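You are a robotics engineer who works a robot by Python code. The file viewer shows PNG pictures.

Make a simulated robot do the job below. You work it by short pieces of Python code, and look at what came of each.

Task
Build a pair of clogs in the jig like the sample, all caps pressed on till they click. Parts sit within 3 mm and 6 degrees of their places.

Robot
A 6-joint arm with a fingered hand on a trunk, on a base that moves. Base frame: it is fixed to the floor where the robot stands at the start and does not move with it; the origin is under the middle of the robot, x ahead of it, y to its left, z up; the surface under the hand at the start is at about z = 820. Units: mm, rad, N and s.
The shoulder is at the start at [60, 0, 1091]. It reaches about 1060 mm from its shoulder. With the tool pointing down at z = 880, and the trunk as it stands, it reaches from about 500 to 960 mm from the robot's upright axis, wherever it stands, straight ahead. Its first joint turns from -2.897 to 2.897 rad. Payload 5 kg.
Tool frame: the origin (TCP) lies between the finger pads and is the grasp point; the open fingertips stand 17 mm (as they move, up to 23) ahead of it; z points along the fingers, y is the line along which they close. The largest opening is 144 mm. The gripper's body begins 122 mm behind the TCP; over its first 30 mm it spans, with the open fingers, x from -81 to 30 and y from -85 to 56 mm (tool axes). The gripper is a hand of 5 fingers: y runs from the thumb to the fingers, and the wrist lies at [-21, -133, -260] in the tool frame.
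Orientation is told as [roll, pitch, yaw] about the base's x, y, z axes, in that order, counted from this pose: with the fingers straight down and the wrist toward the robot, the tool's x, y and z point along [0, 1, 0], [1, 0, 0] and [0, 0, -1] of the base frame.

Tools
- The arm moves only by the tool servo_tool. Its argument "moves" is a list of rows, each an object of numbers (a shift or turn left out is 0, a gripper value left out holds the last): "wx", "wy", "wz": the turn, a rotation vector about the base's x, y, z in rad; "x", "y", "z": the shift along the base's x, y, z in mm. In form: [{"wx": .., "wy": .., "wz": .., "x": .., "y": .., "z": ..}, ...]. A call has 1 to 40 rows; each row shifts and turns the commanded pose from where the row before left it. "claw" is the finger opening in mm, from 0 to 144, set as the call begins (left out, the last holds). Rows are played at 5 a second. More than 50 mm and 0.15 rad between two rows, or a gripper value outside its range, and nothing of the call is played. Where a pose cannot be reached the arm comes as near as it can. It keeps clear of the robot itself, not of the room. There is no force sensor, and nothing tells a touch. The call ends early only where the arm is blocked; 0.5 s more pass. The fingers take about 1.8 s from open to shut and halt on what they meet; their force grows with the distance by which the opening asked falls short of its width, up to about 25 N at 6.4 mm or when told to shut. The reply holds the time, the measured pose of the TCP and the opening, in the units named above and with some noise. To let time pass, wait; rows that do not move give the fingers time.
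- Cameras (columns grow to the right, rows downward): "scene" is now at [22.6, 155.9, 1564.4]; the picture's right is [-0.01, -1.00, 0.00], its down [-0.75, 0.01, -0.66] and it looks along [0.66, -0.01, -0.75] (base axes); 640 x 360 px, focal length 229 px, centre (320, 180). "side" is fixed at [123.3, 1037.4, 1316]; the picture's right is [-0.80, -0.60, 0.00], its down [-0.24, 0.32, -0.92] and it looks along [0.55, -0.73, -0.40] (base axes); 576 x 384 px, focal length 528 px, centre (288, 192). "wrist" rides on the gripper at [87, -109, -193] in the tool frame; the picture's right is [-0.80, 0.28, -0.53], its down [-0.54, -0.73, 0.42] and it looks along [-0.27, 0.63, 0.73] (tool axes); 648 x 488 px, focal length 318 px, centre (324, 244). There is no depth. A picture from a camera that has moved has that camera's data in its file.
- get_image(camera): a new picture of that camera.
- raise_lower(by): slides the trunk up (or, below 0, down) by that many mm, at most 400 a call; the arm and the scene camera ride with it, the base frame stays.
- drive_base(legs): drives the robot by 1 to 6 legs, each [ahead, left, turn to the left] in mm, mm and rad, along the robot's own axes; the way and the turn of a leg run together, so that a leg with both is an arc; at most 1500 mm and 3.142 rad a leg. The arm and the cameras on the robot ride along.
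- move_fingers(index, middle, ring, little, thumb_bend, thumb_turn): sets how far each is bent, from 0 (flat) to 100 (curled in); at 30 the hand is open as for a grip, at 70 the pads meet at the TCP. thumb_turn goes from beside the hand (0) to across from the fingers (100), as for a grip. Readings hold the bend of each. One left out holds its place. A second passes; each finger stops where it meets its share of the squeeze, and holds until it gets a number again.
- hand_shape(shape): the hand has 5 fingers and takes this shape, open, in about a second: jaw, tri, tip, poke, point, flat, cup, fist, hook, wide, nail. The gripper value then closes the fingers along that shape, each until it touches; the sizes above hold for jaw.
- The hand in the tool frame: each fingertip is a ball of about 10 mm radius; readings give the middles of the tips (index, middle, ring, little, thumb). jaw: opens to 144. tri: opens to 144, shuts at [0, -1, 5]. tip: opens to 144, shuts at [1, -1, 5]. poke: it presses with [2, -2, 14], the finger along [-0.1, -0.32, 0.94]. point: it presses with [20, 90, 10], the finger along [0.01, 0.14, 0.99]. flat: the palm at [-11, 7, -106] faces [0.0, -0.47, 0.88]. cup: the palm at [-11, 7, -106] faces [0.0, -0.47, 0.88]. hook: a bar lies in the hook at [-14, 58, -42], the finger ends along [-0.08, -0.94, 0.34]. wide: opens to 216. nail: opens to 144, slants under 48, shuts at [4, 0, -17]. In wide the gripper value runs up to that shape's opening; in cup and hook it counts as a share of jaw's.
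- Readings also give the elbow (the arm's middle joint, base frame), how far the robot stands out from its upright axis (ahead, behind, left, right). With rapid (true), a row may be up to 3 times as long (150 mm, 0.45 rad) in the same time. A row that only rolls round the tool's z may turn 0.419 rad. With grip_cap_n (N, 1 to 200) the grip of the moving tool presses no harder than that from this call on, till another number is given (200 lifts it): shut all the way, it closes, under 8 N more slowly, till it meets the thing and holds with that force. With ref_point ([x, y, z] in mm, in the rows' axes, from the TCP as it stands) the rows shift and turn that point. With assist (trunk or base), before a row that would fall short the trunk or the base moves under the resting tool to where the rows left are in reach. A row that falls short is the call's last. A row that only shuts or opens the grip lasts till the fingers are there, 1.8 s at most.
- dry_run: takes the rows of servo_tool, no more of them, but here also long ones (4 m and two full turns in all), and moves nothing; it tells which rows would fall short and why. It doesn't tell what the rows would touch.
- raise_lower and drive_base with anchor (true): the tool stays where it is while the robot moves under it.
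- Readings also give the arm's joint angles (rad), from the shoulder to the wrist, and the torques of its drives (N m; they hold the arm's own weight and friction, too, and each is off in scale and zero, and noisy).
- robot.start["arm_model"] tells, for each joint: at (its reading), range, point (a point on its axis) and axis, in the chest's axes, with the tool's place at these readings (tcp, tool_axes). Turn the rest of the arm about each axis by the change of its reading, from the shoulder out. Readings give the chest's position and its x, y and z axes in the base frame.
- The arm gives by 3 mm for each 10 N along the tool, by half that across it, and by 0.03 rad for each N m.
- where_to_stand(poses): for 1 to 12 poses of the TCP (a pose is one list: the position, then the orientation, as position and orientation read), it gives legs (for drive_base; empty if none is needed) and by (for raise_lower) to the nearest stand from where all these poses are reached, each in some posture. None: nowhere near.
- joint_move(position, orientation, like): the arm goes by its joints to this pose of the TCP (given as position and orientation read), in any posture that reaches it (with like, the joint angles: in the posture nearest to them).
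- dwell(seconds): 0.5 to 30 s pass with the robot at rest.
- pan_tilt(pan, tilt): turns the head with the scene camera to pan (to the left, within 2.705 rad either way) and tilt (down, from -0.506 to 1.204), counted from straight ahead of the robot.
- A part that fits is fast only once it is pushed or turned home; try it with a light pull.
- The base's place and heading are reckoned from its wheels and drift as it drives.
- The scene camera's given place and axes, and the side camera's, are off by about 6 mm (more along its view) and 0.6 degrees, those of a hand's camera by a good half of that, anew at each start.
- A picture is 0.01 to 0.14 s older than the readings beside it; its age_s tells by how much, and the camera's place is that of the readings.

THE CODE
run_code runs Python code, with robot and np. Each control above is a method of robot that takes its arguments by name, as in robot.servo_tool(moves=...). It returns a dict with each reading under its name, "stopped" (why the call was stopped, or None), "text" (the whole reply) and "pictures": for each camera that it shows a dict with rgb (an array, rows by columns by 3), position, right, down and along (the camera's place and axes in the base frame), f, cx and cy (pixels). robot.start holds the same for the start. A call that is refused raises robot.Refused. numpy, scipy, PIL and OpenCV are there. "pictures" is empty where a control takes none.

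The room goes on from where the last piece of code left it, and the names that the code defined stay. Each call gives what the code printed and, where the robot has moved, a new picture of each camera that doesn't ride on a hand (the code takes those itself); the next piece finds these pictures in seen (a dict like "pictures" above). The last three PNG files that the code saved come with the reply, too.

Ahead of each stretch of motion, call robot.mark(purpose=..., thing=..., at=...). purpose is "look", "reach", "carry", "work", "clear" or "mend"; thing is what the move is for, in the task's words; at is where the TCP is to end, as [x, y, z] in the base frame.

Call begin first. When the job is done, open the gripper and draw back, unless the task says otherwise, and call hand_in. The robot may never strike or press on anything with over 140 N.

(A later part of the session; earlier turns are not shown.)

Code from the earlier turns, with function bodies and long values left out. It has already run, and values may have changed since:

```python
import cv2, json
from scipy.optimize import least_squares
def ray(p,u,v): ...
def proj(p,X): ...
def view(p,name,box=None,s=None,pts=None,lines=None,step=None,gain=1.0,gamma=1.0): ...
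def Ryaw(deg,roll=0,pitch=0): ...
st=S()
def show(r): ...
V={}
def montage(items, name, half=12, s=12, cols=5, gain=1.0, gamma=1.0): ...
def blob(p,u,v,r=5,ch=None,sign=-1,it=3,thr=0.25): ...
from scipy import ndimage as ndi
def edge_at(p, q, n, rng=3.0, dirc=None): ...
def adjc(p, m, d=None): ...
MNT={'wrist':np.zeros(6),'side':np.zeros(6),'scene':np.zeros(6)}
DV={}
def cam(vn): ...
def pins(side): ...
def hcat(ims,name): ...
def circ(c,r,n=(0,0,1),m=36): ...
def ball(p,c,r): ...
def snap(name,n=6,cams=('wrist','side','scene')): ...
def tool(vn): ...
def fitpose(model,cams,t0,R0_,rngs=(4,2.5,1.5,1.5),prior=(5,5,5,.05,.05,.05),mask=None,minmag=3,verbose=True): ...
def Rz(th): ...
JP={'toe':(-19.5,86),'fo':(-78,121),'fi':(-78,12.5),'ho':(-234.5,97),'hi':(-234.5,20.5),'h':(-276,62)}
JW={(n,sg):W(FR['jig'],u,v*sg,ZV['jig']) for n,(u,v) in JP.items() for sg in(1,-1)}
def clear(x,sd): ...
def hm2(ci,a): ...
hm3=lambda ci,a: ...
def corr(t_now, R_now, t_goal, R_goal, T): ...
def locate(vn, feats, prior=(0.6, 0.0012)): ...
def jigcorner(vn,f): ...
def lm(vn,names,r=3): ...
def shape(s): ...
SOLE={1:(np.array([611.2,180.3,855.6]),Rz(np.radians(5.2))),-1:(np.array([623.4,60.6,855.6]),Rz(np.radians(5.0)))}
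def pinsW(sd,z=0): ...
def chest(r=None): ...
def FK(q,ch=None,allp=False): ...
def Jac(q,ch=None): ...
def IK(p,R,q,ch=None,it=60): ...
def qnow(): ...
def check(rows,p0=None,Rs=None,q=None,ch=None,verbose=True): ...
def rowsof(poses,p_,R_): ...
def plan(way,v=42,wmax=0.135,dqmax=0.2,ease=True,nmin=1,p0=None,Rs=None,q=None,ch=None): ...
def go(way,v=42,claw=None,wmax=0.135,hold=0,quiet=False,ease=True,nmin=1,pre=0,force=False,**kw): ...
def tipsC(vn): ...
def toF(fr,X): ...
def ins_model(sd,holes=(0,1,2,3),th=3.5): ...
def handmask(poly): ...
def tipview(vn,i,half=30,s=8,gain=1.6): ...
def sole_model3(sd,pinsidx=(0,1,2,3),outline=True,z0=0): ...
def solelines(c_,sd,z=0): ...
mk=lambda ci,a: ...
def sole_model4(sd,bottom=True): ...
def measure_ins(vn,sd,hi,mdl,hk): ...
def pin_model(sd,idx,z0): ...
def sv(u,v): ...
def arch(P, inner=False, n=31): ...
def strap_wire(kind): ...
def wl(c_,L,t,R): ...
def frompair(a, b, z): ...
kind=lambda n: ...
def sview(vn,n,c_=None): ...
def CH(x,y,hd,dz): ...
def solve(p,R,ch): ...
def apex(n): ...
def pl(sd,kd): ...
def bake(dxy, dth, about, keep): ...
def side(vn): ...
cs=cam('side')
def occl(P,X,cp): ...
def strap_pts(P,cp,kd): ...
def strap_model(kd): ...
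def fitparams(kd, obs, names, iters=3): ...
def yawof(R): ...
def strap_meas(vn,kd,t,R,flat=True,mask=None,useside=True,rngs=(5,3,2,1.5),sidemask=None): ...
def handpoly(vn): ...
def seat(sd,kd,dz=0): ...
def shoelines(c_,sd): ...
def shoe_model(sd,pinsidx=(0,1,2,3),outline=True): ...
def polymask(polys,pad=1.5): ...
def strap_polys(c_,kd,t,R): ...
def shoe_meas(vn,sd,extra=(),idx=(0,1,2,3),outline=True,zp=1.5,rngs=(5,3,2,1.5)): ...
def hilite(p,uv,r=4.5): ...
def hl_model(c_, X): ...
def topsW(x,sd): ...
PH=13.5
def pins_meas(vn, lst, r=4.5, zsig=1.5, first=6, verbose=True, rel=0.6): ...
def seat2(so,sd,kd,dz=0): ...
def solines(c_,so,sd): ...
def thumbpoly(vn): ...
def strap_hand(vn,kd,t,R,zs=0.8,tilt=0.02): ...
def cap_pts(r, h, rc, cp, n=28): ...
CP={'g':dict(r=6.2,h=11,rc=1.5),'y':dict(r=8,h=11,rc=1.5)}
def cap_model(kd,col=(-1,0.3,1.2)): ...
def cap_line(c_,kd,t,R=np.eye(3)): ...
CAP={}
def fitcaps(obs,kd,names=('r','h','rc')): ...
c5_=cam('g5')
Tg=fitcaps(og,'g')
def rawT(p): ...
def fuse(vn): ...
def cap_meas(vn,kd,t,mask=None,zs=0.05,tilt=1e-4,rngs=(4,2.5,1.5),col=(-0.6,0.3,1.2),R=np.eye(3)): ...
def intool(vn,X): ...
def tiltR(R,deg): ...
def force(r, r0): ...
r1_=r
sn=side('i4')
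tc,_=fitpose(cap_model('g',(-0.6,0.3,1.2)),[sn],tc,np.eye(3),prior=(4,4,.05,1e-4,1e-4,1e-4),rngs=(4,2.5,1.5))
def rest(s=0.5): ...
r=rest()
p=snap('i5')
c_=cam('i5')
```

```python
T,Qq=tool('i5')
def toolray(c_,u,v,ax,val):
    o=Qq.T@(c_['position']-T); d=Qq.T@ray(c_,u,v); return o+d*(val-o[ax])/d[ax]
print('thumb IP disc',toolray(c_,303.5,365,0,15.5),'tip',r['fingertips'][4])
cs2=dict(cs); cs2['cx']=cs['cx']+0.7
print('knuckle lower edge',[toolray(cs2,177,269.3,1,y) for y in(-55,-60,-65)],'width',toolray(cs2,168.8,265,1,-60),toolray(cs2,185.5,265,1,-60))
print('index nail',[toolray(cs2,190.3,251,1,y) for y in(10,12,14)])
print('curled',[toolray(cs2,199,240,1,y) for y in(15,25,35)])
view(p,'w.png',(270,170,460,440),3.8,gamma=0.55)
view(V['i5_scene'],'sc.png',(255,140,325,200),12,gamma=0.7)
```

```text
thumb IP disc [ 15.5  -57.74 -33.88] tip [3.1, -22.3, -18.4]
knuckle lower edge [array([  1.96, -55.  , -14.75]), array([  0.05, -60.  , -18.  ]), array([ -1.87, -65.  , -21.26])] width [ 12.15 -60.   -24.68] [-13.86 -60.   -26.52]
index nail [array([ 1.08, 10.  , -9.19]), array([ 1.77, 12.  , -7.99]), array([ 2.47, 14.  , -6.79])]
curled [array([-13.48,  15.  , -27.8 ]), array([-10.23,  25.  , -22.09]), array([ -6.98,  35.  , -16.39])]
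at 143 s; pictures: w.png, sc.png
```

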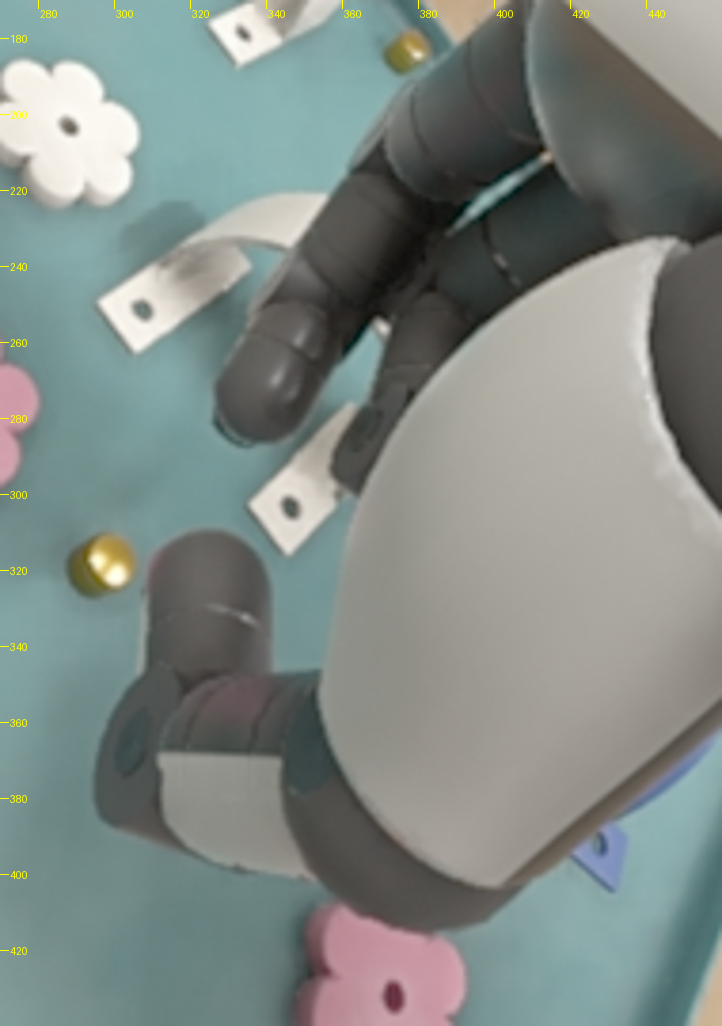

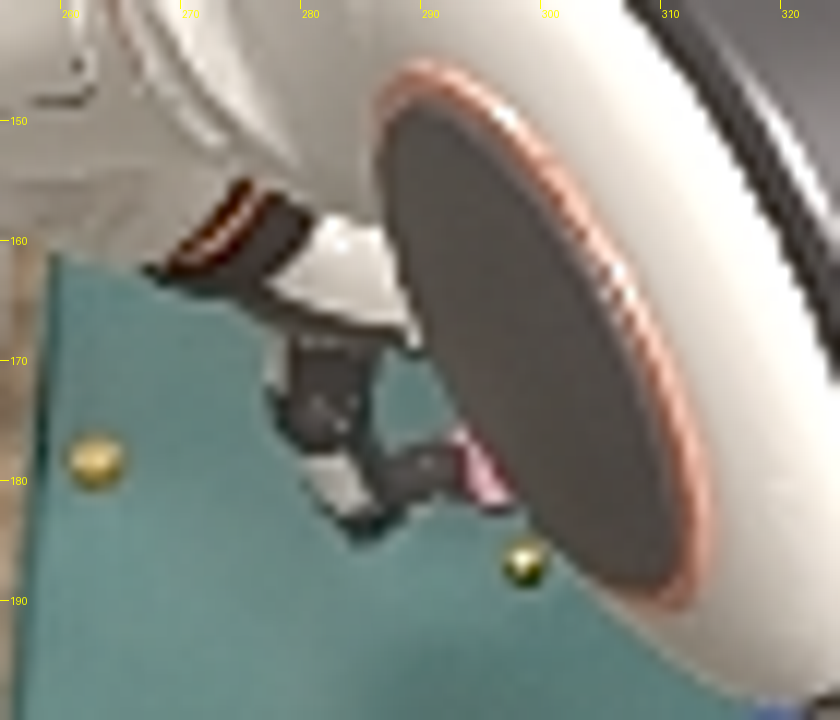

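```python
tc,_=cap_meas('i5','g',CAP['g4'],mask=lambda ci,a:False); print(intool('i5',tc))
CP['g'].update(r=6.25,h=11.8,rc=2.4); tc,_=cap_meas('i5','g',tc,mask=lambda ci,a:False); X=intool('i5',tc); print(X)
GP=np.array([4.1,-1.0,-7.5])
r0=r
r=go([(st.p+Qq@(X-GP)+[0,0,4],None)],v=16); print(force(r,r0))
p=snap('i6'); fuse('i6'); c_=cam('i6'); tc,_=cap_meas('i6','g',tc,mask=lambda ci,a:False); X=intool('i6',tc); print(X,tipsC('i6')[[0,4]]-tc)
hcat([view(p,None,(290,245,370,345),9,lines=[cap_line(c_,'g',tc)]+[ball(c_,f,9) for f in tipsC('i6')[[0,4]]],gamma=0.7),view(V['i6_side'],None,(165,250,215,305),15,gamma=0.7)],'w.png')
```

```text
fit [690.39 536.64 824.5 ] rpy [-0. -0. -0.] n 34 med px 0.16 sd [0.08 0.11 0.03 0.   0.   0.  ]
[ 1.12  0.65 46.87]
fit [690.33 536.52 824.5 ] rpy [-0. -0. -0.] n 34 med px 0.2 sd [0.09 0.12 0.03 0.   0.   0.  ]
[ 1.02  0.73 46.87]
t 144.1 pos [687.5, 535.3, 820.4] rpy [ -0.52  -0.11 -59.99] err [-0.2  1.8 -1.3] open 22.4 stopped None
(array([ 4.26,  0.39, -3.61]), -0.9201954404594019)
fit [689.84 539.38 824.5 ] rpy [-0.  0.  0.] n 22 med px 0.33 sd [0.12 0.17 0.03 0.   0.   0.  ]
[ 5.24 -2.76 -4.98] [[ 10.53 -21.55  10.99]
 [-11.23  16.47  12.58]]
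at 144 s; pictures: scene, side, w.png
```

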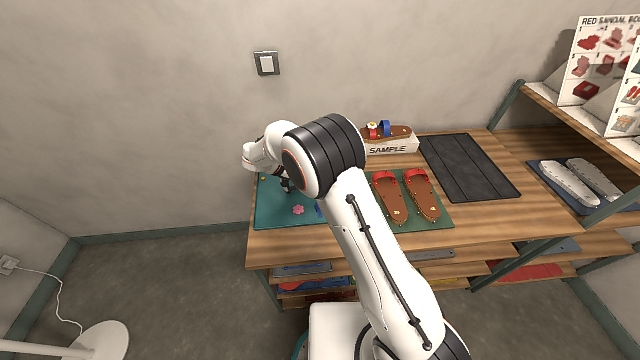

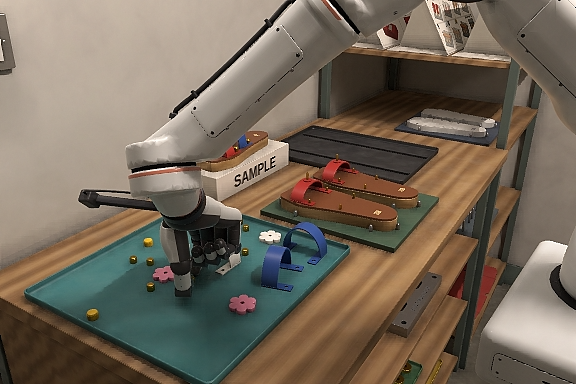

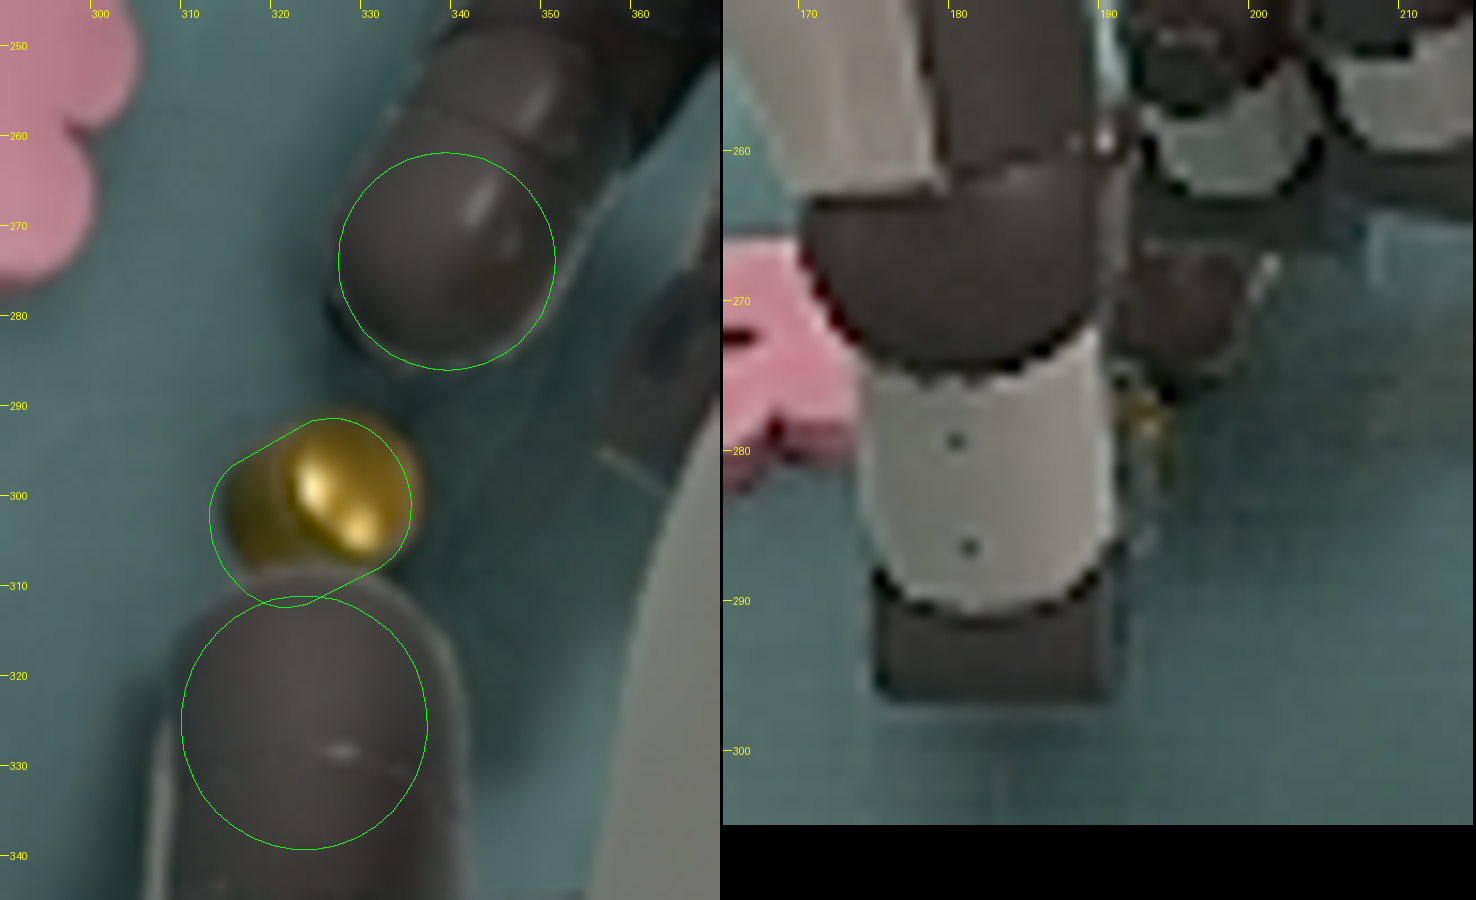

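```python
r0=r
r=go([(st.p+st.R@[0.5,-0.8,0]+[0,0,-3.0],None)],v=2); print(force(r,r0),r['fingertips'][0],r['fingertips'][4],r['joint torques'],r0['joint torques'])
```

```text
t 144.9 pos [688.4, 535.8, 818.7] rpy [ -0.46  -0.11 -59.99] err [0.7 1.4 0. ] open 22.5 stopped None
(array([-0.14,  0.44,  1.28]), 1.3639315928813245) [3.5, 20.4, -15.9] [3.6, -22.6, -17.6] [-0.24, -30.64, 0.25, -12.5, -2.16, 0.34, 0.11] [-0.57, -31.44, 0.24, -12.98, -2.37, 0.32, 0.07]
at 145 s; pictures: scene, side
```

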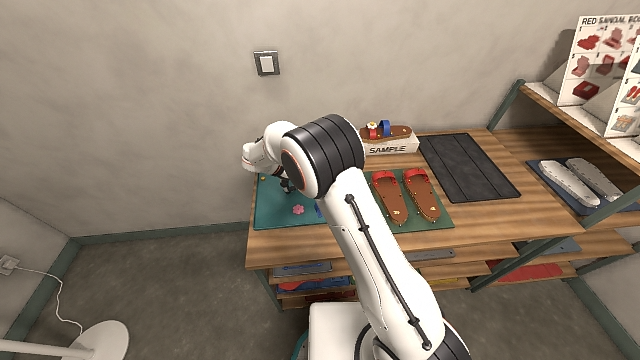

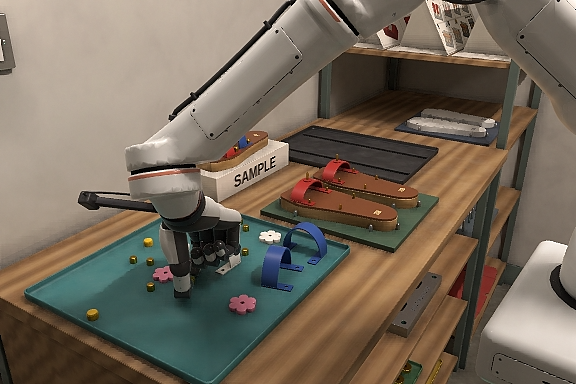

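```python
r=go([(st.p,None)],claw=0,hold=5,grip_cap_n=5); print(force(r,r0),r['fingertips'][0],r['fingertips'][4])
p=snap('i7'); fuse('i7')
robot.mark(purpose="carry",thing="gold cap",at=[668,229,866])
r=go([(st.p+[0,0,24],None)],v=8,ease=False); print(r['fingertips'][0],r['fingertips'][4])
p=snap('i8'); fuse('i8')
hcat([view(V[v],None,(295,260,365,345),7.5,gamma=0.7,lines=[ball(cam(v),f,9) for f in tipsC(v)[[0,4]]]) for v in('i7','i8')]+[view(V['i8_side'],None,(170,245,210,295),13,gamma=0.7)],'w.png')
```

```text
t 147.1 pos [688.2, 535.9, 818.6] rpy [ -0.4   -0.11 -59.87] err [ 0.5  1.5 -0.1] open 7.9 stopped None
(array([-1.5 ,  0.66,  1.9 ]), 1.2486514718596207) [5.5, 13.3, -15.7] [3.5, -15.0, -18.3]
t 148.1 pos [689.0, 534.9, 843.3] rpy [ -0.4    0.   -59.99] err [1.3 0.5 0.6] open 7.4 stopped None
[5.5, 13.3, -15.7] [3.5, -15.0, -18.3]
at 148 s; pictures: scene, side, w.png
```

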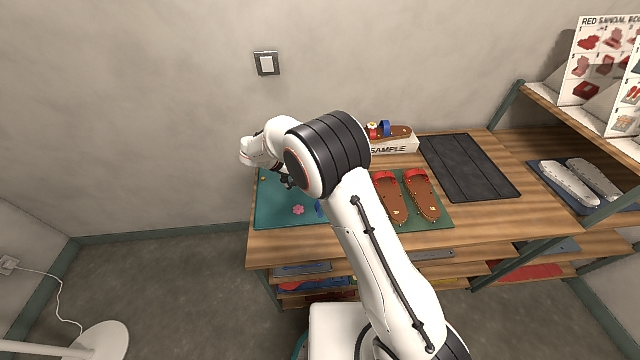

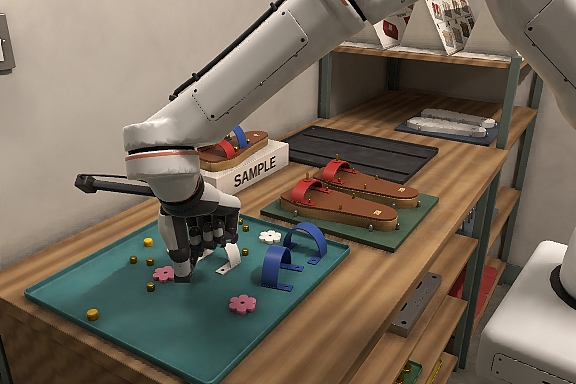

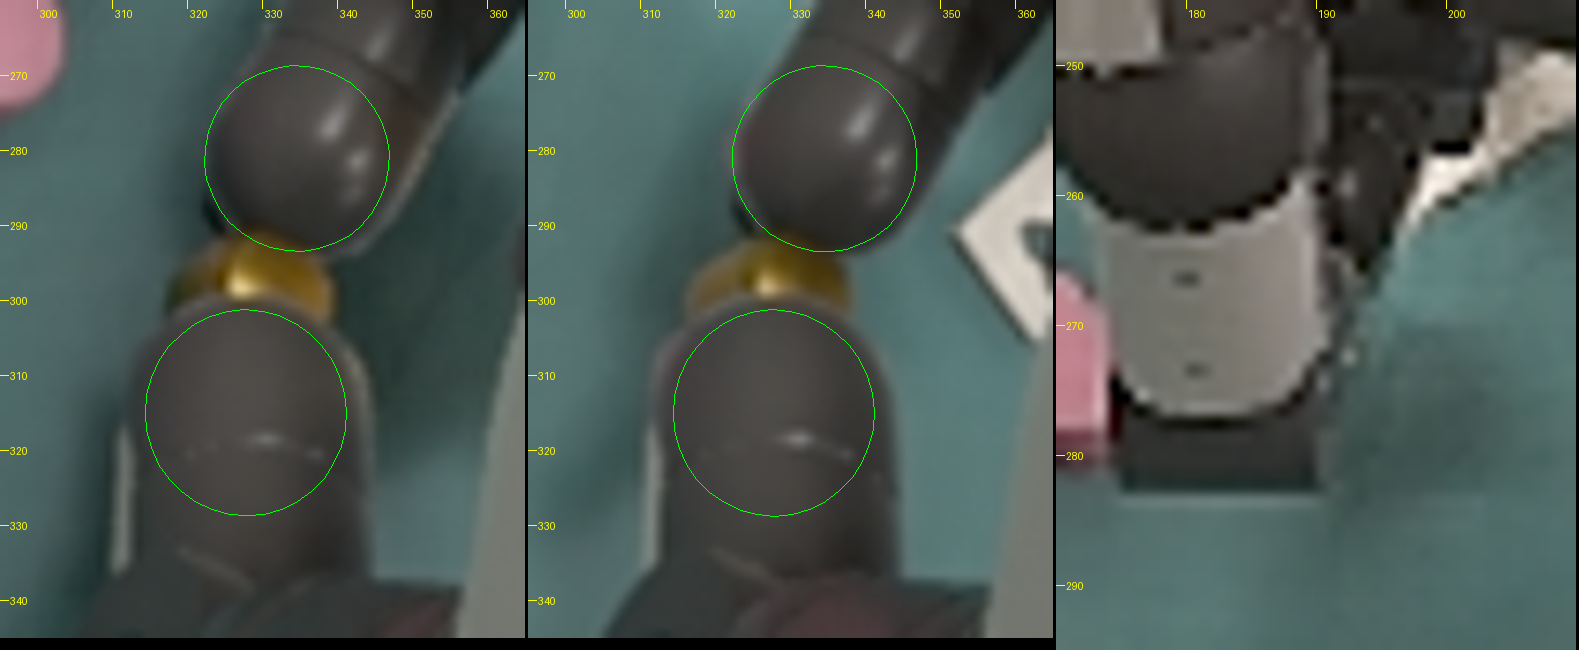

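```python
def tipmask(vn,ri=9.8,rt=11.2):
    c_=cam(vn); f=tipsC(vn); T_,R_=tool(vn); polys=[]
    for i,r_,d in((0,ri,[0,25,-12]),(4,rt,[0,-30,-10])):
        polys.append(cv2.convexHull(np.vstack([ball(c_,f[i],r_),ball(c_,f[i]+R_@np.array(d,float),r_)]).astype(np.float32))[:,0])
    return polymask(polys,0.5)
def fitcaps2(obs,kd,names=('r','h','rc'),col=(-1,0,1)):
    P=CP[kd]; T_=[np.array(o[1],float) for o in obs]
    for rng in(3,2,1.5):
        D=[]
        for (c_,_,mk),t in zip(obs,T_):
            cp=c_['position']-t; I=[];Es=[];Ns=[]
            for i,(X,n3,t3) in enumerate(cap_pts(P['r'],P['h'],P['rc'],cp)):
                a,b,d=proj(c_,np.array([X,X+n3*.5,X+t3*.5])+t); tg=(d-a)/np.linalg.norm(d-a); nn=np.array([-tg[1],tg[0]]); nn*=np.sign(nn@(b-a))
                if mk and mk(0,a): continue
                e,mg=edge_at(c_,a,nn,rng,col)
                if e is not None and mg>3: I.append(i);Es.append(e);Ns.append(nn)
            D.append((c_,cp,I,np.array(Es),np.array(Ns)))
        p0=np.array([P[n] for n in names])
        def res(x):
            r=[]
            for j,(c_,cp,I,Es,Ns) in enumerate(D):
                L=cap_pts(*x[:3],cp); X=np.array([L[i][0] for i in I])+np.r_[x[3+2*j:5+2*j],T_[j][2]]; r.append(((proj(c_,X)-Es)*Ns).sum(1)/0.3)
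            return np.concatenate(r+[(x[:3]-p0)/0.7])
        s=least_squares(res,np.r_[p0,np.concatenate([t[:2] for t in T_])],loss='cauchy',max_nfev=15); P.update(zip(names,map(float,s.x[:3]))); T_=[np.r_[s.x[3+2*j:5+2*j],T_[j][2]] for j in range(len(T_))]
    print(P,np.median(np.abs(s.fun))*.3); return T_
og=[(cam('i6'),tc+[0,-.7,0],tipmask('i6')),(cam('i5'),np.array([690.3,536.5,824.5]),None),(cam('i2'),np.array([693.4,538.5,824.5]),tipmask('i2')),(cam('i1'),np.array([693,537.6,824.5]),tipmask('i1')),(c5_,Tg[7],None),(side('i5'),np.array([689.06,535.82,824.5]),None)]
Tg2=fitcaps2(og,'g'); print(intool('i6',Tg2[0]))
def cap_hand(vn,kd,X0,zs=0.05):
    T_,R_=tool(vn); t,_=fitpose(cap_model(kd,(-1,0,1)),[cam(vn)],T_+R_@X0,np.eye(3),mask=tipmask(vn),prior=(3,3,zs,1e-4,1e-4,1e-4),rngs=(3,2,1.5),minmag=2.5); return t
T7,Q7=tool('i7'); print(T7,V['i7']['read']['position'])
X0=np.array([4.3,-1,T7[2]-824.5]); t7=cap_hand('i7','g',X0); t8=cap_hand('i8','g',X0); print(intool('i7',t7),intool('i8',t8))
montage([(o[0],proj(o[0],t+[0,0,5]),'',None,[cap_line(o[0],'g',t)]) for o,t in list(zip(og,Tg2))[:3]+[((cam('i7'),),t7),((cam('i8'),),t8)]],'m.png',16,9.5,5,gamma=0.7)
```

```text
{'r': 5.7651719161757065, 'h': 11.854525617622166, 'rc': 3.223111946484582} 0.12006208632390214
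[ 4.7  -1.12 -4.97]
[687.38 535.32 818.07] [688.2, 535.9, 818.6]
fit [690.01 537.78 824.46] rpy [ 0. -0. -0.] n 11 med px 0.21 sd [0.12 0.3  0.03 0.   0.   0.  ]
fit [690.79 538.54 848.52] rpy [ 0. -0. -0.] n 11 med px 0.11 sd [0.11 0.25 0.03 0.   0.   0.  ]
[ 3.44 -0.8  -6.42] [ 3.99 -1.07 -6.42]
at 148 s; pictures: m.png
```

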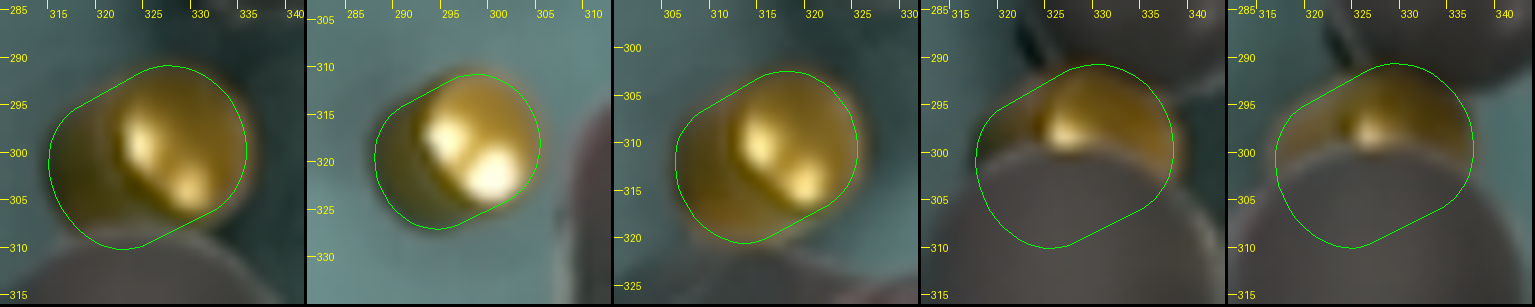

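```python
CP['g'].update(r=5.85,h=11.8,rc=3.0)
SOLE[1]=(np.array([608.7,178.1,856.3]),Rz(np.radians(5.06))); SOLE[-1]=(np.array([620.3,58.6,856.3]),Rz(np.radians(5.4)))
def pintop(so,sd,i): t,R=so[sd]; return t+R@np.r_[pins(sd)[i],PH+2]
Xc=intool('i8',t8)
Rp=Ryaw(-91); tp=pintop(SOLE,1,0)+[0,0,6]-Rp@Xc; print(tp)
way=[(np.r_[st.p[:2],895]+[-2,-10,0],Ryaw(-62)),(tp+[-8,16,34],Ryaw(-89)),(tp+[-1.5,1,12],Rp),(tp,Rp)]
print(plan(way,v=[22,40,18,10])[3])
r=go(way,v=[22,40,18,10]); print(r['fingertips'][0],r['fingertips'][4])
p=snap('j0'); fuse('j0'); c_=cam('j0'); tc=cap_hand('j0','g',Xc); print(intool('j0',tc))
view(p,'w.png',(150,130,450,400),lines=solines(c_,SOLE,1)+solines(c_,SOLE,-1)+[cap_line(c_,'g',tc)],gamma=0.75,s=3.6)
view(V['j0_side'],'sd.png',(280,160,345,220),12,gamma=0.7)
```

```text
[663.51 227.08 871.38]
{'n': 14, 'err': np.float64(0.0), 'q6': np.float64(1.25), 'marg': np.float64(0.72), 'q': array([-0.12,  0.5 ,  1.82, -1.1 ,  1.25,  1.82])}
t 152.0 pos [665.0, 228.4, 871.5] rpy [ -0.46  -0.34 -90.87] err [1.5 1.3 0.1] open 7.4 stopped None
[5.5, 13.3, -15.7] [3.5, -15.0, -18.3]
fit [667.98 229.35 876.78] rpy [0. 0. 0.] n 8 med px 0.28 sd [0.19 0.28 0.02 0.   0.   0.  ]
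[ 3.9  -0.84 -6.42]
at 152 s; pictures: scene, side, w.png, sd.png
```

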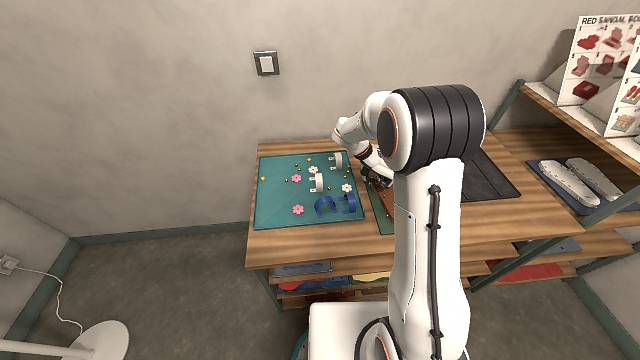

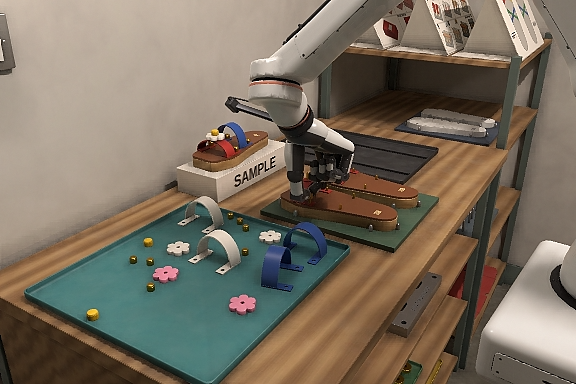

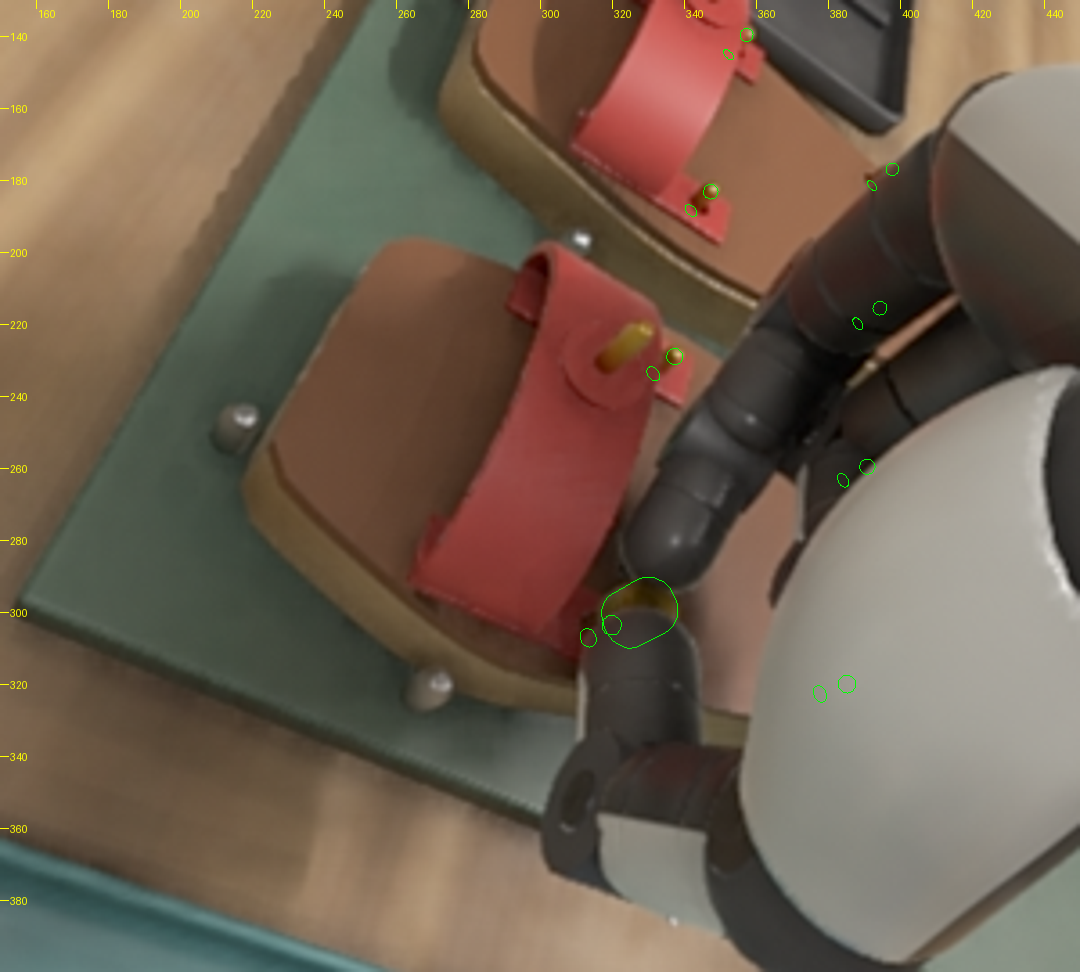

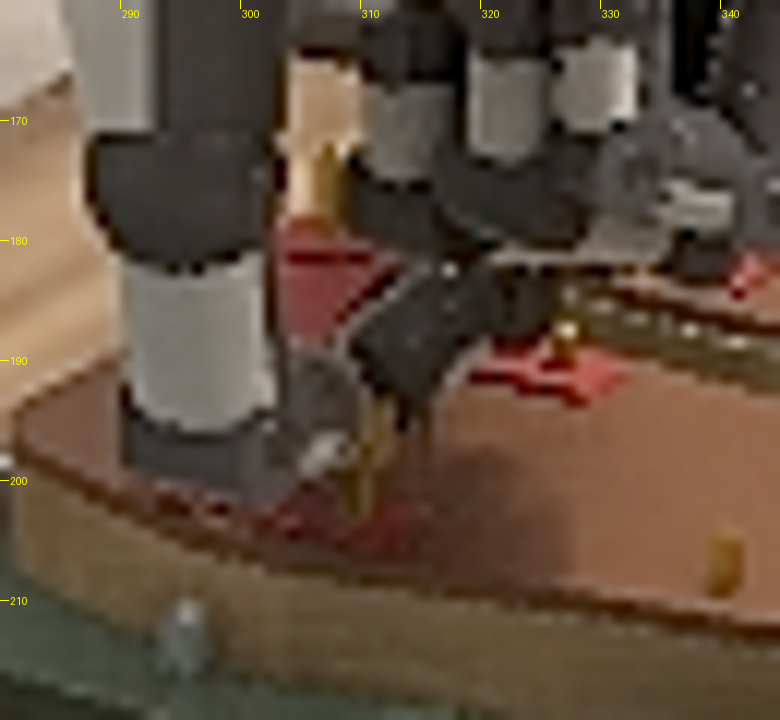

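```python
LM={};LR={};LO={}
for sd in(1,-1):
    for i in range(4): LM[('p',sd,i)]=pintop(SOLE,sd,i)-[0,0,2]; LR[('p',sd,i)]=2.0
    t,R=seat(sd,'red'); LM[('t',sd)]=t+R@[27,0,47.7]; LR[('t',sd)]=2.0
    for n in JP: LM[('j',sd,n)]=JW[(n,sd)]+[-0.5,2.0,11.8]; LR[('j',sd,n)]=3.6
def hlm(c_,X,r_):
    vv=c_['position']-X; vv/=np.linalg.norm(vv,axis=-1,keepdims=True); h=vv+[0,0,1]; return X+np.asarray(r_)[...,None]*h/np.linalg.norm(h,axis=-1,keepdims=True)
def hand_polys(vn):
    c_=cam(vn); f=tipsC(vn); T_,R_=tool(vn); rd=V[vn]['read']; out=[]
    P3=lambda x:T_+R_@np.array(x,float)
    def caps(a,b,ra,rb): return cv2.convexHull(np.vstack([ball(c_,a,ra),ball(c_,b,rb)]).astype(np.float32))[:,0]
    nail=rd['shape']=='nail' and rd['opening']<45
    for i in range(4):
        ftp=np.array(rd['fingertips'][i])
        if ftp[2]>-30:
            mid=P3(ftp+([0,30,-18] if nail else [0,18,-32])); out+=[caps(f[i],mid,10,12),caps(mid,P3([ftp[0]+4,60,-95]),12,16)]
    ftp=np.array(rd['fingertips'][4]); mid=P3(ftp+([0,-35,-13] if nail else [0,-12,-32])); out+=[caps(f[4],mid,11.5,14.5),caps(mid,P3([0,-52,-75]),14.5,17)]
    out.append(np.array([(648,140),(420,145),(398,170),(365,250),(352,300),(345,345),(345,400),(400,412),(497,330),(648,488)],np.float32))
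    return out
def findhl(vn,key,c_=None,first=4.0):
    c_=c_ or cam(vn); p=V[vn]; X=LM[key]; uv=proj(c_,hlm(c_,X,LR[key]))
    if (X-c_['position'])@c_['along']<50 or uv.min()<9 or uv[0]>639 or uv[1]>479: return None
    rp=LR[key]*c_['f']/((X-c_['position'])@c_['along']); ch=[0.2,1,-0.2] if key[0]!='j' else [0.5,0,0.5]
    g=ndi.gaussian_filter(p['rgb']@np.array(ch),0.8); u0,v0=int(uv[0]),int(uv[1]); ys,xs=np.mgrid[v0-8:v0+9,u0-8:u0+9]; d=np.hypot(xs+.5-uv[0],ys+.5-uv[1]); pa=np.where(d<=first,g[ys,xs],-1); j=np.unravel_index(pa.argmax(),pa.shape)
    if d[j]>first-0.8: return None
    q=blob(p,xs[j]+.5,ys[j]+.5,r=max(2.5,rp*1.25),ch=ch,sign=1,thr=0.35); dq=np.hypot(xs+.5-q[0],ys+.5-q[1]); ring=g[ys,xs][(dq>rp+1)&(dq<rp+3)]
    if not np.isfinite(q).all() or len(ring)==0 or pa.max()-np.percentile(ring,80)<18: return None
    return q
def observe(vn,skip=(),first=4.0):
    c_=cam(vn); hm_=polymask(hand_polys(vn),2); LO[vn]={}
    for key in LM:
        if key in skip or key[0] in skip: continue
        if hm_(0,proj(c_,LM[key])): continue
        q=findhl(vn,key,c_,first)
        if q is not None: LO[vn][key]=q
def LBA(views,loose=()):
    keys=[k_ for k_ in LM if any(k_ in LO[v] for v in views)]; X0=np.array([LM[k_] for k_ in keys]); rr=np.array([LR[k_] for k_ in keys])
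    D0={v:(FU[v]) for v in views}; idx={v:np.array([keys.index(k_) for k_ in LO[v] if k_ in keys]) for v in views}; U={v:np.array([LO[v][k_] for k_ in LO[v] if k_ in keys]) for v in views}
    nk=3*len(keys)
    def res(x):
        X=x[:nk].reshape(-1,3); r=[((X-X0)/3).ravel()]; m=x[-9:-3]; sh=x[-3:]
        for j,v in enumerate(views):
            d=x[nk+6*j:nk+6*j+6]; c_=adjc(V[v],MNT['wrist']+m,d); I=idx[v]
            r.append(((proj(c_,hlm(c_,X[I],rr[I]))-U[v])/(0.12+0.06*rr[I,None])).ravel()); e=d-D0[v]
            if v in loose: e=e-np.r_[sh[:2],0,0,0,sh[2]]
            r.append(e[:3]/0.8); r.append(e[3:]/0.001)
        for g_ in('p','j'):
            z=np.array([X[i,2] for i,k_ in enumerate(keys) if k_[0]==g_]); r.append((z-z.mean())/0.15)
        r.append(m[:3]/0.6); r.append(m[3:]/0.0015); r.append(sh/[3,3,.003])
        return np.concatenate(r)
    s=least_squares(res,np.r_[X0.ravel(),np.concatenate([D0[v] for v in views]),np.zeros(9)],loss='soft_l1',x_scale='jac'); x=s.x
    for i,k_ in enumerate(keys): LM[k_]=x[3*i:3*i+3]
    for j,v in enumerate(views): DV[v]=x[nk+6*j:nk+6*j+6]
    MNT['wrist']=MNT['wrist']+x[-9:-3]; print('cost',s.cost,'mount change',x[-9:-3]*[1,1,1,57.3,57.3,57.3],'old stand',x[-3:]*[1,1,57.3])
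    for v in views:
        c_=cam(v); bad=[(k_,np.round(e,1).tolist()) for k_,q in LO[v].items() for e in[proj(c_,hlm(c_,LM[k_],LR[k_]))-q] if np.linalg.norm(e)>0.8]
        print(v,len(LO[v]),np.round((DV[v]-D0[v])*[1,1,1,57.3,57.3,57.3],2),bad)
FU={}
new=['g5','g6','g7','h3','h4','h5','i0','j0']; old=['a1','b0','b2','c3','c4','d0','e0','e2','e3','f3','f5','f6']
for v in new:
    fuse(v); FU[v]=DV[v].copy(); observe(v,skip=([('t',1),('t',-1)] if v[0]=='g' else [('t',1)] if v[0]=='h' else []),first=5)
for v in old:
    DV[v]=np.array([-0.5,2.0,0,0,0,0]); FU[v]=np.zeros(6); observe(v,skip=('t',) if v=='f6' else ('t','p'),first=5)
old=[v for v in old if len(LO[v])>=3]
LBA(new+old,old)
for k_ in LM: print(k_,LM[k_],sum(k_ in LO[v] for v in new+old),end='; ')
```

```text
cost 54.04261237164175 mount change [ 0.03 -0.05  0.1   0.06  0.03  0.06] old stand [0.81 1.21 0.01]
g5 7 [ 0.21 -0.35  0.36 -0.01 -0.02  0.  ] []
g6 9 [-0.12  0.08 -0.2   0.02 -0.   -0.1 ] []
g7 8 [ 0.01  0.13  0.13  0.   -0.    0.02] []
h3 12 [-0.19 -0.24 -0.21  0.02 -0.    0.  ] []
h4 9 [-0.94 -0.25  0.4  -0.01  0.02  0.03] []
h5 13 [-0.29  0.5  -0.28  0.   -0.02  0.  ] []
i0 16 [-0.04  0.24 -0.43 -0.    0.02 -0.02] [(('j', -1, 'toe'), [0.3, -1.4])]
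j0 9 [ 0.23 -0.13  0.29  0.   -0.01  0.  ] [(('j', -1, 'toe'), [1.0, 0.2])]
a1 8 [ 1.05  1.29  0.32 -0.02 -0.01  0.04] []
b0 5 [ 0.76  1.11 -0.98 -0.    0.    0.03] []
b2 5 [ 0.46  1.73 -0.05 -0.    0.    0.05] []
c3 4 [ 0.93  1.39 -0.04  0.   -0.01 -0.01] []
c4 3 [ 0.98  1.32  0.63  0.    0.   -0.  ] []
e0 5 [ 1.03  1.34 -0.4   0.    0.01 -0.01] []
e2 5 [ 0.56  0.64  0.45  0.   -0.    0.02] []
e3 6 [ 0.62  1.04 -1.04 -0.02  0.01 -0.  ] []
f3 4 [ 1.17  1.04  0.38 -0.   -0.01 -0.01] []
f5 5 [ 0.92  1.85  0.09  0.01  0.02 -0.03] []
f6 9 [ 0.49  0.66  0.04 -0.02 -0.    0.05] []
('p', 1, 0) [668.09 227.63 870.91] 5; ('p', 1, 1) [674.49 153.81 870.81] 6; ('p', 1, 2) [606.27 208.78 870.92] 1; ('p', 1, 3) [612.02 146.45 870.88] 8; ('t', 1) [699.24 192.9  910.7 ] 2; ('j', 1, 'toe') [751.02 216.24 844.23] 8; ('j', 1, 'fo') [689.4  246.53 844.24] 5; ('j', 1, 'fi') [699.48 137.98 844.19] 10; ('j', 1, 'ho') [534.86 208.03 845.43] 0; ('j', 1, 'hi') [542.1  131.85 844.24] 12; ('j', 1, 'h') [496.78 169.24 844.16] 6; ('p', -1, 0) [680.6   93.73 870.94] 8; ('p', -1, 1) [687.51  20.33 870.96] 6; ('p', -1, 2) [617.76  89.48 870.92] 8; ('p', -1, 3) [623.62  27.18 871.01] 7; ('t', -1) [709.83  59.8  910.7 ] 5; ('j', -1, 'toe') [766.44  44.73 844.12] 5; ('j', -1, 'fo') [710.59   3.94 844.17] 8; ('j', -1, 'fi') [701.63 113.47 844.18] 15; ('j', -1, 'ho') [551.84  15.19 844.18] 4; ('j', -1, 'hi') [545.53  91.6  844.22] 10; ('j', -1, 'h') [507.28  46.45 844.2 ] 3;
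at 152 s; pictures: none, as the robot has not moved
```

```python
import inspect
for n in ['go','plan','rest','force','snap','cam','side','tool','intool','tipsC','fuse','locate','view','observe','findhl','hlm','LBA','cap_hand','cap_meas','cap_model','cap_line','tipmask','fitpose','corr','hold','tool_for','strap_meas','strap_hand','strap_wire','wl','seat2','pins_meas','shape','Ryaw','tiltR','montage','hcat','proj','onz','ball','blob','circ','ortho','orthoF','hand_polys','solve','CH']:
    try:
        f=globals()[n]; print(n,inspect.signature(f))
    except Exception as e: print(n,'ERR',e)
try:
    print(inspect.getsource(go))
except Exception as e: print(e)
print(st.p,yawof(st.R))
print(tool('j0'))
print(Xc)
print({k:np.round(v,2) for k,v in LM.items()})
```

```text
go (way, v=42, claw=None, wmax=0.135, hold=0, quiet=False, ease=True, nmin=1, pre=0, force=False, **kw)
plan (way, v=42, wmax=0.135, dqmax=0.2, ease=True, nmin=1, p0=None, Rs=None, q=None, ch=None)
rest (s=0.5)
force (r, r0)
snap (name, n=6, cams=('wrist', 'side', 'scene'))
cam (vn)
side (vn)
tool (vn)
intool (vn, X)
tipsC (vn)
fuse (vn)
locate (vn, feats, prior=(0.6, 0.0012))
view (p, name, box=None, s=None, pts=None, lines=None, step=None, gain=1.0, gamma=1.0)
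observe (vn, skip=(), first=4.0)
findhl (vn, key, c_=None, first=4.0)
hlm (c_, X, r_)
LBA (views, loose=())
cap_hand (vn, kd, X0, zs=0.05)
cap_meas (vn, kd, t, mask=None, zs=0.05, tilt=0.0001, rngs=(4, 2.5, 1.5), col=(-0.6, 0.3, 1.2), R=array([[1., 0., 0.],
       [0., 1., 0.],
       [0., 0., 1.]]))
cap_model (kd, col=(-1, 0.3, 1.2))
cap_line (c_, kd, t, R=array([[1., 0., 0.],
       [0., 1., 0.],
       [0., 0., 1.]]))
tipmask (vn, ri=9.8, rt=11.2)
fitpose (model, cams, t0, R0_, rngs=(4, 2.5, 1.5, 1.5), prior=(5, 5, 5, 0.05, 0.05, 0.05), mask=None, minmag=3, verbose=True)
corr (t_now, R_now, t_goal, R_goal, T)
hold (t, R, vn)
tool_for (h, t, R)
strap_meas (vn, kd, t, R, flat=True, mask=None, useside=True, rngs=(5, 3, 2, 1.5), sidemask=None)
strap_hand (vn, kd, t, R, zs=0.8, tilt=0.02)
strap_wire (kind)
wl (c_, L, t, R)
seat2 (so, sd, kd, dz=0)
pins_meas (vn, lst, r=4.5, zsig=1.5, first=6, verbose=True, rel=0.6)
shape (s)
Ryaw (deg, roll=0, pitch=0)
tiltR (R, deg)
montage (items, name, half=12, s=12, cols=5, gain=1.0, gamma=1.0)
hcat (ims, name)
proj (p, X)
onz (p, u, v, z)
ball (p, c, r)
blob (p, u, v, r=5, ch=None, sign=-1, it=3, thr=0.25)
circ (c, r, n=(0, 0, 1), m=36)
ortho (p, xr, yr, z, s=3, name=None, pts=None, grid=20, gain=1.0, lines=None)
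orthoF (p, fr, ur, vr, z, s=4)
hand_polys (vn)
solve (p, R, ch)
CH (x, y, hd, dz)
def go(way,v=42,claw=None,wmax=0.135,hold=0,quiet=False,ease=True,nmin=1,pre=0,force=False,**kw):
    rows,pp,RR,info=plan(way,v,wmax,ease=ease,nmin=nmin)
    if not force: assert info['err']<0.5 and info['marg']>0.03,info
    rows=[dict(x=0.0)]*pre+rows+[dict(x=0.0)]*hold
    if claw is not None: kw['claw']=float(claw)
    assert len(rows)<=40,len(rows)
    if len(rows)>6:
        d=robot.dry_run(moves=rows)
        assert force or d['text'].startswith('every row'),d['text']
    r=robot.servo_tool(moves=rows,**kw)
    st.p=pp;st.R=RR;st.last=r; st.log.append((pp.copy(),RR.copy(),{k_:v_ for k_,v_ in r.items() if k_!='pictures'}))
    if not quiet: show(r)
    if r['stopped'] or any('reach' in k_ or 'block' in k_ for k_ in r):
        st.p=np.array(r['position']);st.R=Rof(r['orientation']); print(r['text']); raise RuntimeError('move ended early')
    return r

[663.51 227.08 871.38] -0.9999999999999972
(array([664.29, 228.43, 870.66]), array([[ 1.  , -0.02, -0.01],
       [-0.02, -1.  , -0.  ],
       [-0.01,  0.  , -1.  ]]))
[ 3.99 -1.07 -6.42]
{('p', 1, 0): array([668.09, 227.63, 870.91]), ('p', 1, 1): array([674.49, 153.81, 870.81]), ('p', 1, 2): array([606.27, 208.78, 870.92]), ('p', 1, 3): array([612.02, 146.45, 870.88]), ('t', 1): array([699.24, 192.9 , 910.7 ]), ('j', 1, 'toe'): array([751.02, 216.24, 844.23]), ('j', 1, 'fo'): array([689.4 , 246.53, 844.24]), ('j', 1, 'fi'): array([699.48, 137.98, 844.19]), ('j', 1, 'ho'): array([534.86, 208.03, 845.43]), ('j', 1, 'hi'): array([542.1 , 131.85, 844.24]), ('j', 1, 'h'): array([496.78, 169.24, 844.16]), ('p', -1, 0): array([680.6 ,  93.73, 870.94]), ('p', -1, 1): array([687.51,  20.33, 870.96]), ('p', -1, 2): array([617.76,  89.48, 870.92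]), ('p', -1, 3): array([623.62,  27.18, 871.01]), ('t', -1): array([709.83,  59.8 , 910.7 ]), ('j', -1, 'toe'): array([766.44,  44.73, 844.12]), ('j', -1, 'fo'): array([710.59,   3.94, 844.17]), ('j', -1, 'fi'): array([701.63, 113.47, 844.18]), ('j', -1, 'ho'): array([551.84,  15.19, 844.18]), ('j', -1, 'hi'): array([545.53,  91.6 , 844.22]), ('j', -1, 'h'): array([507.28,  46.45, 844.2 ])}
at 152 s; pictures: none, as the robot has not moved
```

```python
c_=cam('j0'); T_,R_=tool('j0'); tc=T_+R_@Xc; print('cap',tc,'pin',LM[('p',1,0)])
uv=proj(c_,tc); print(uv, c_['position'])
pin=LM[('p',1,0)]
view(c_,'a.png',None,2)
view(c_,'b.png',(uv[0]-50,uv[1]-45,uv[0]+50,uv[1]+45),10,lines=[cap_line(c_,'g',tc),proj(c_,circ(pin,2)),proj(c_,circ([pin[0],pin[1],863],2))])
sv=side('j0'); u2=proj(sv,tc); view(sv,'c.png',(u2[0]-50,u2[1]-50,u2[0]+50,u2[1]+30),10)
print(V['j0']['read']['fingertips'],V['j0']['read']['opening'])
```

```text
cap [668.34 229.44 877.05] pin [668.09 227.63 870.91]
[323.66 302.75] [ 755.02  342.03 1063.23]
[[5.5, 13.3, -15.7], [-12.1, -4.1, -80.4], [-36.3, -7.4, -91.6], [-53.0, -8.5, -97.7], [3.5, -15.0, -18.3]] 7.4
at 152 s; pictures: a.png, b.png, c.png
```

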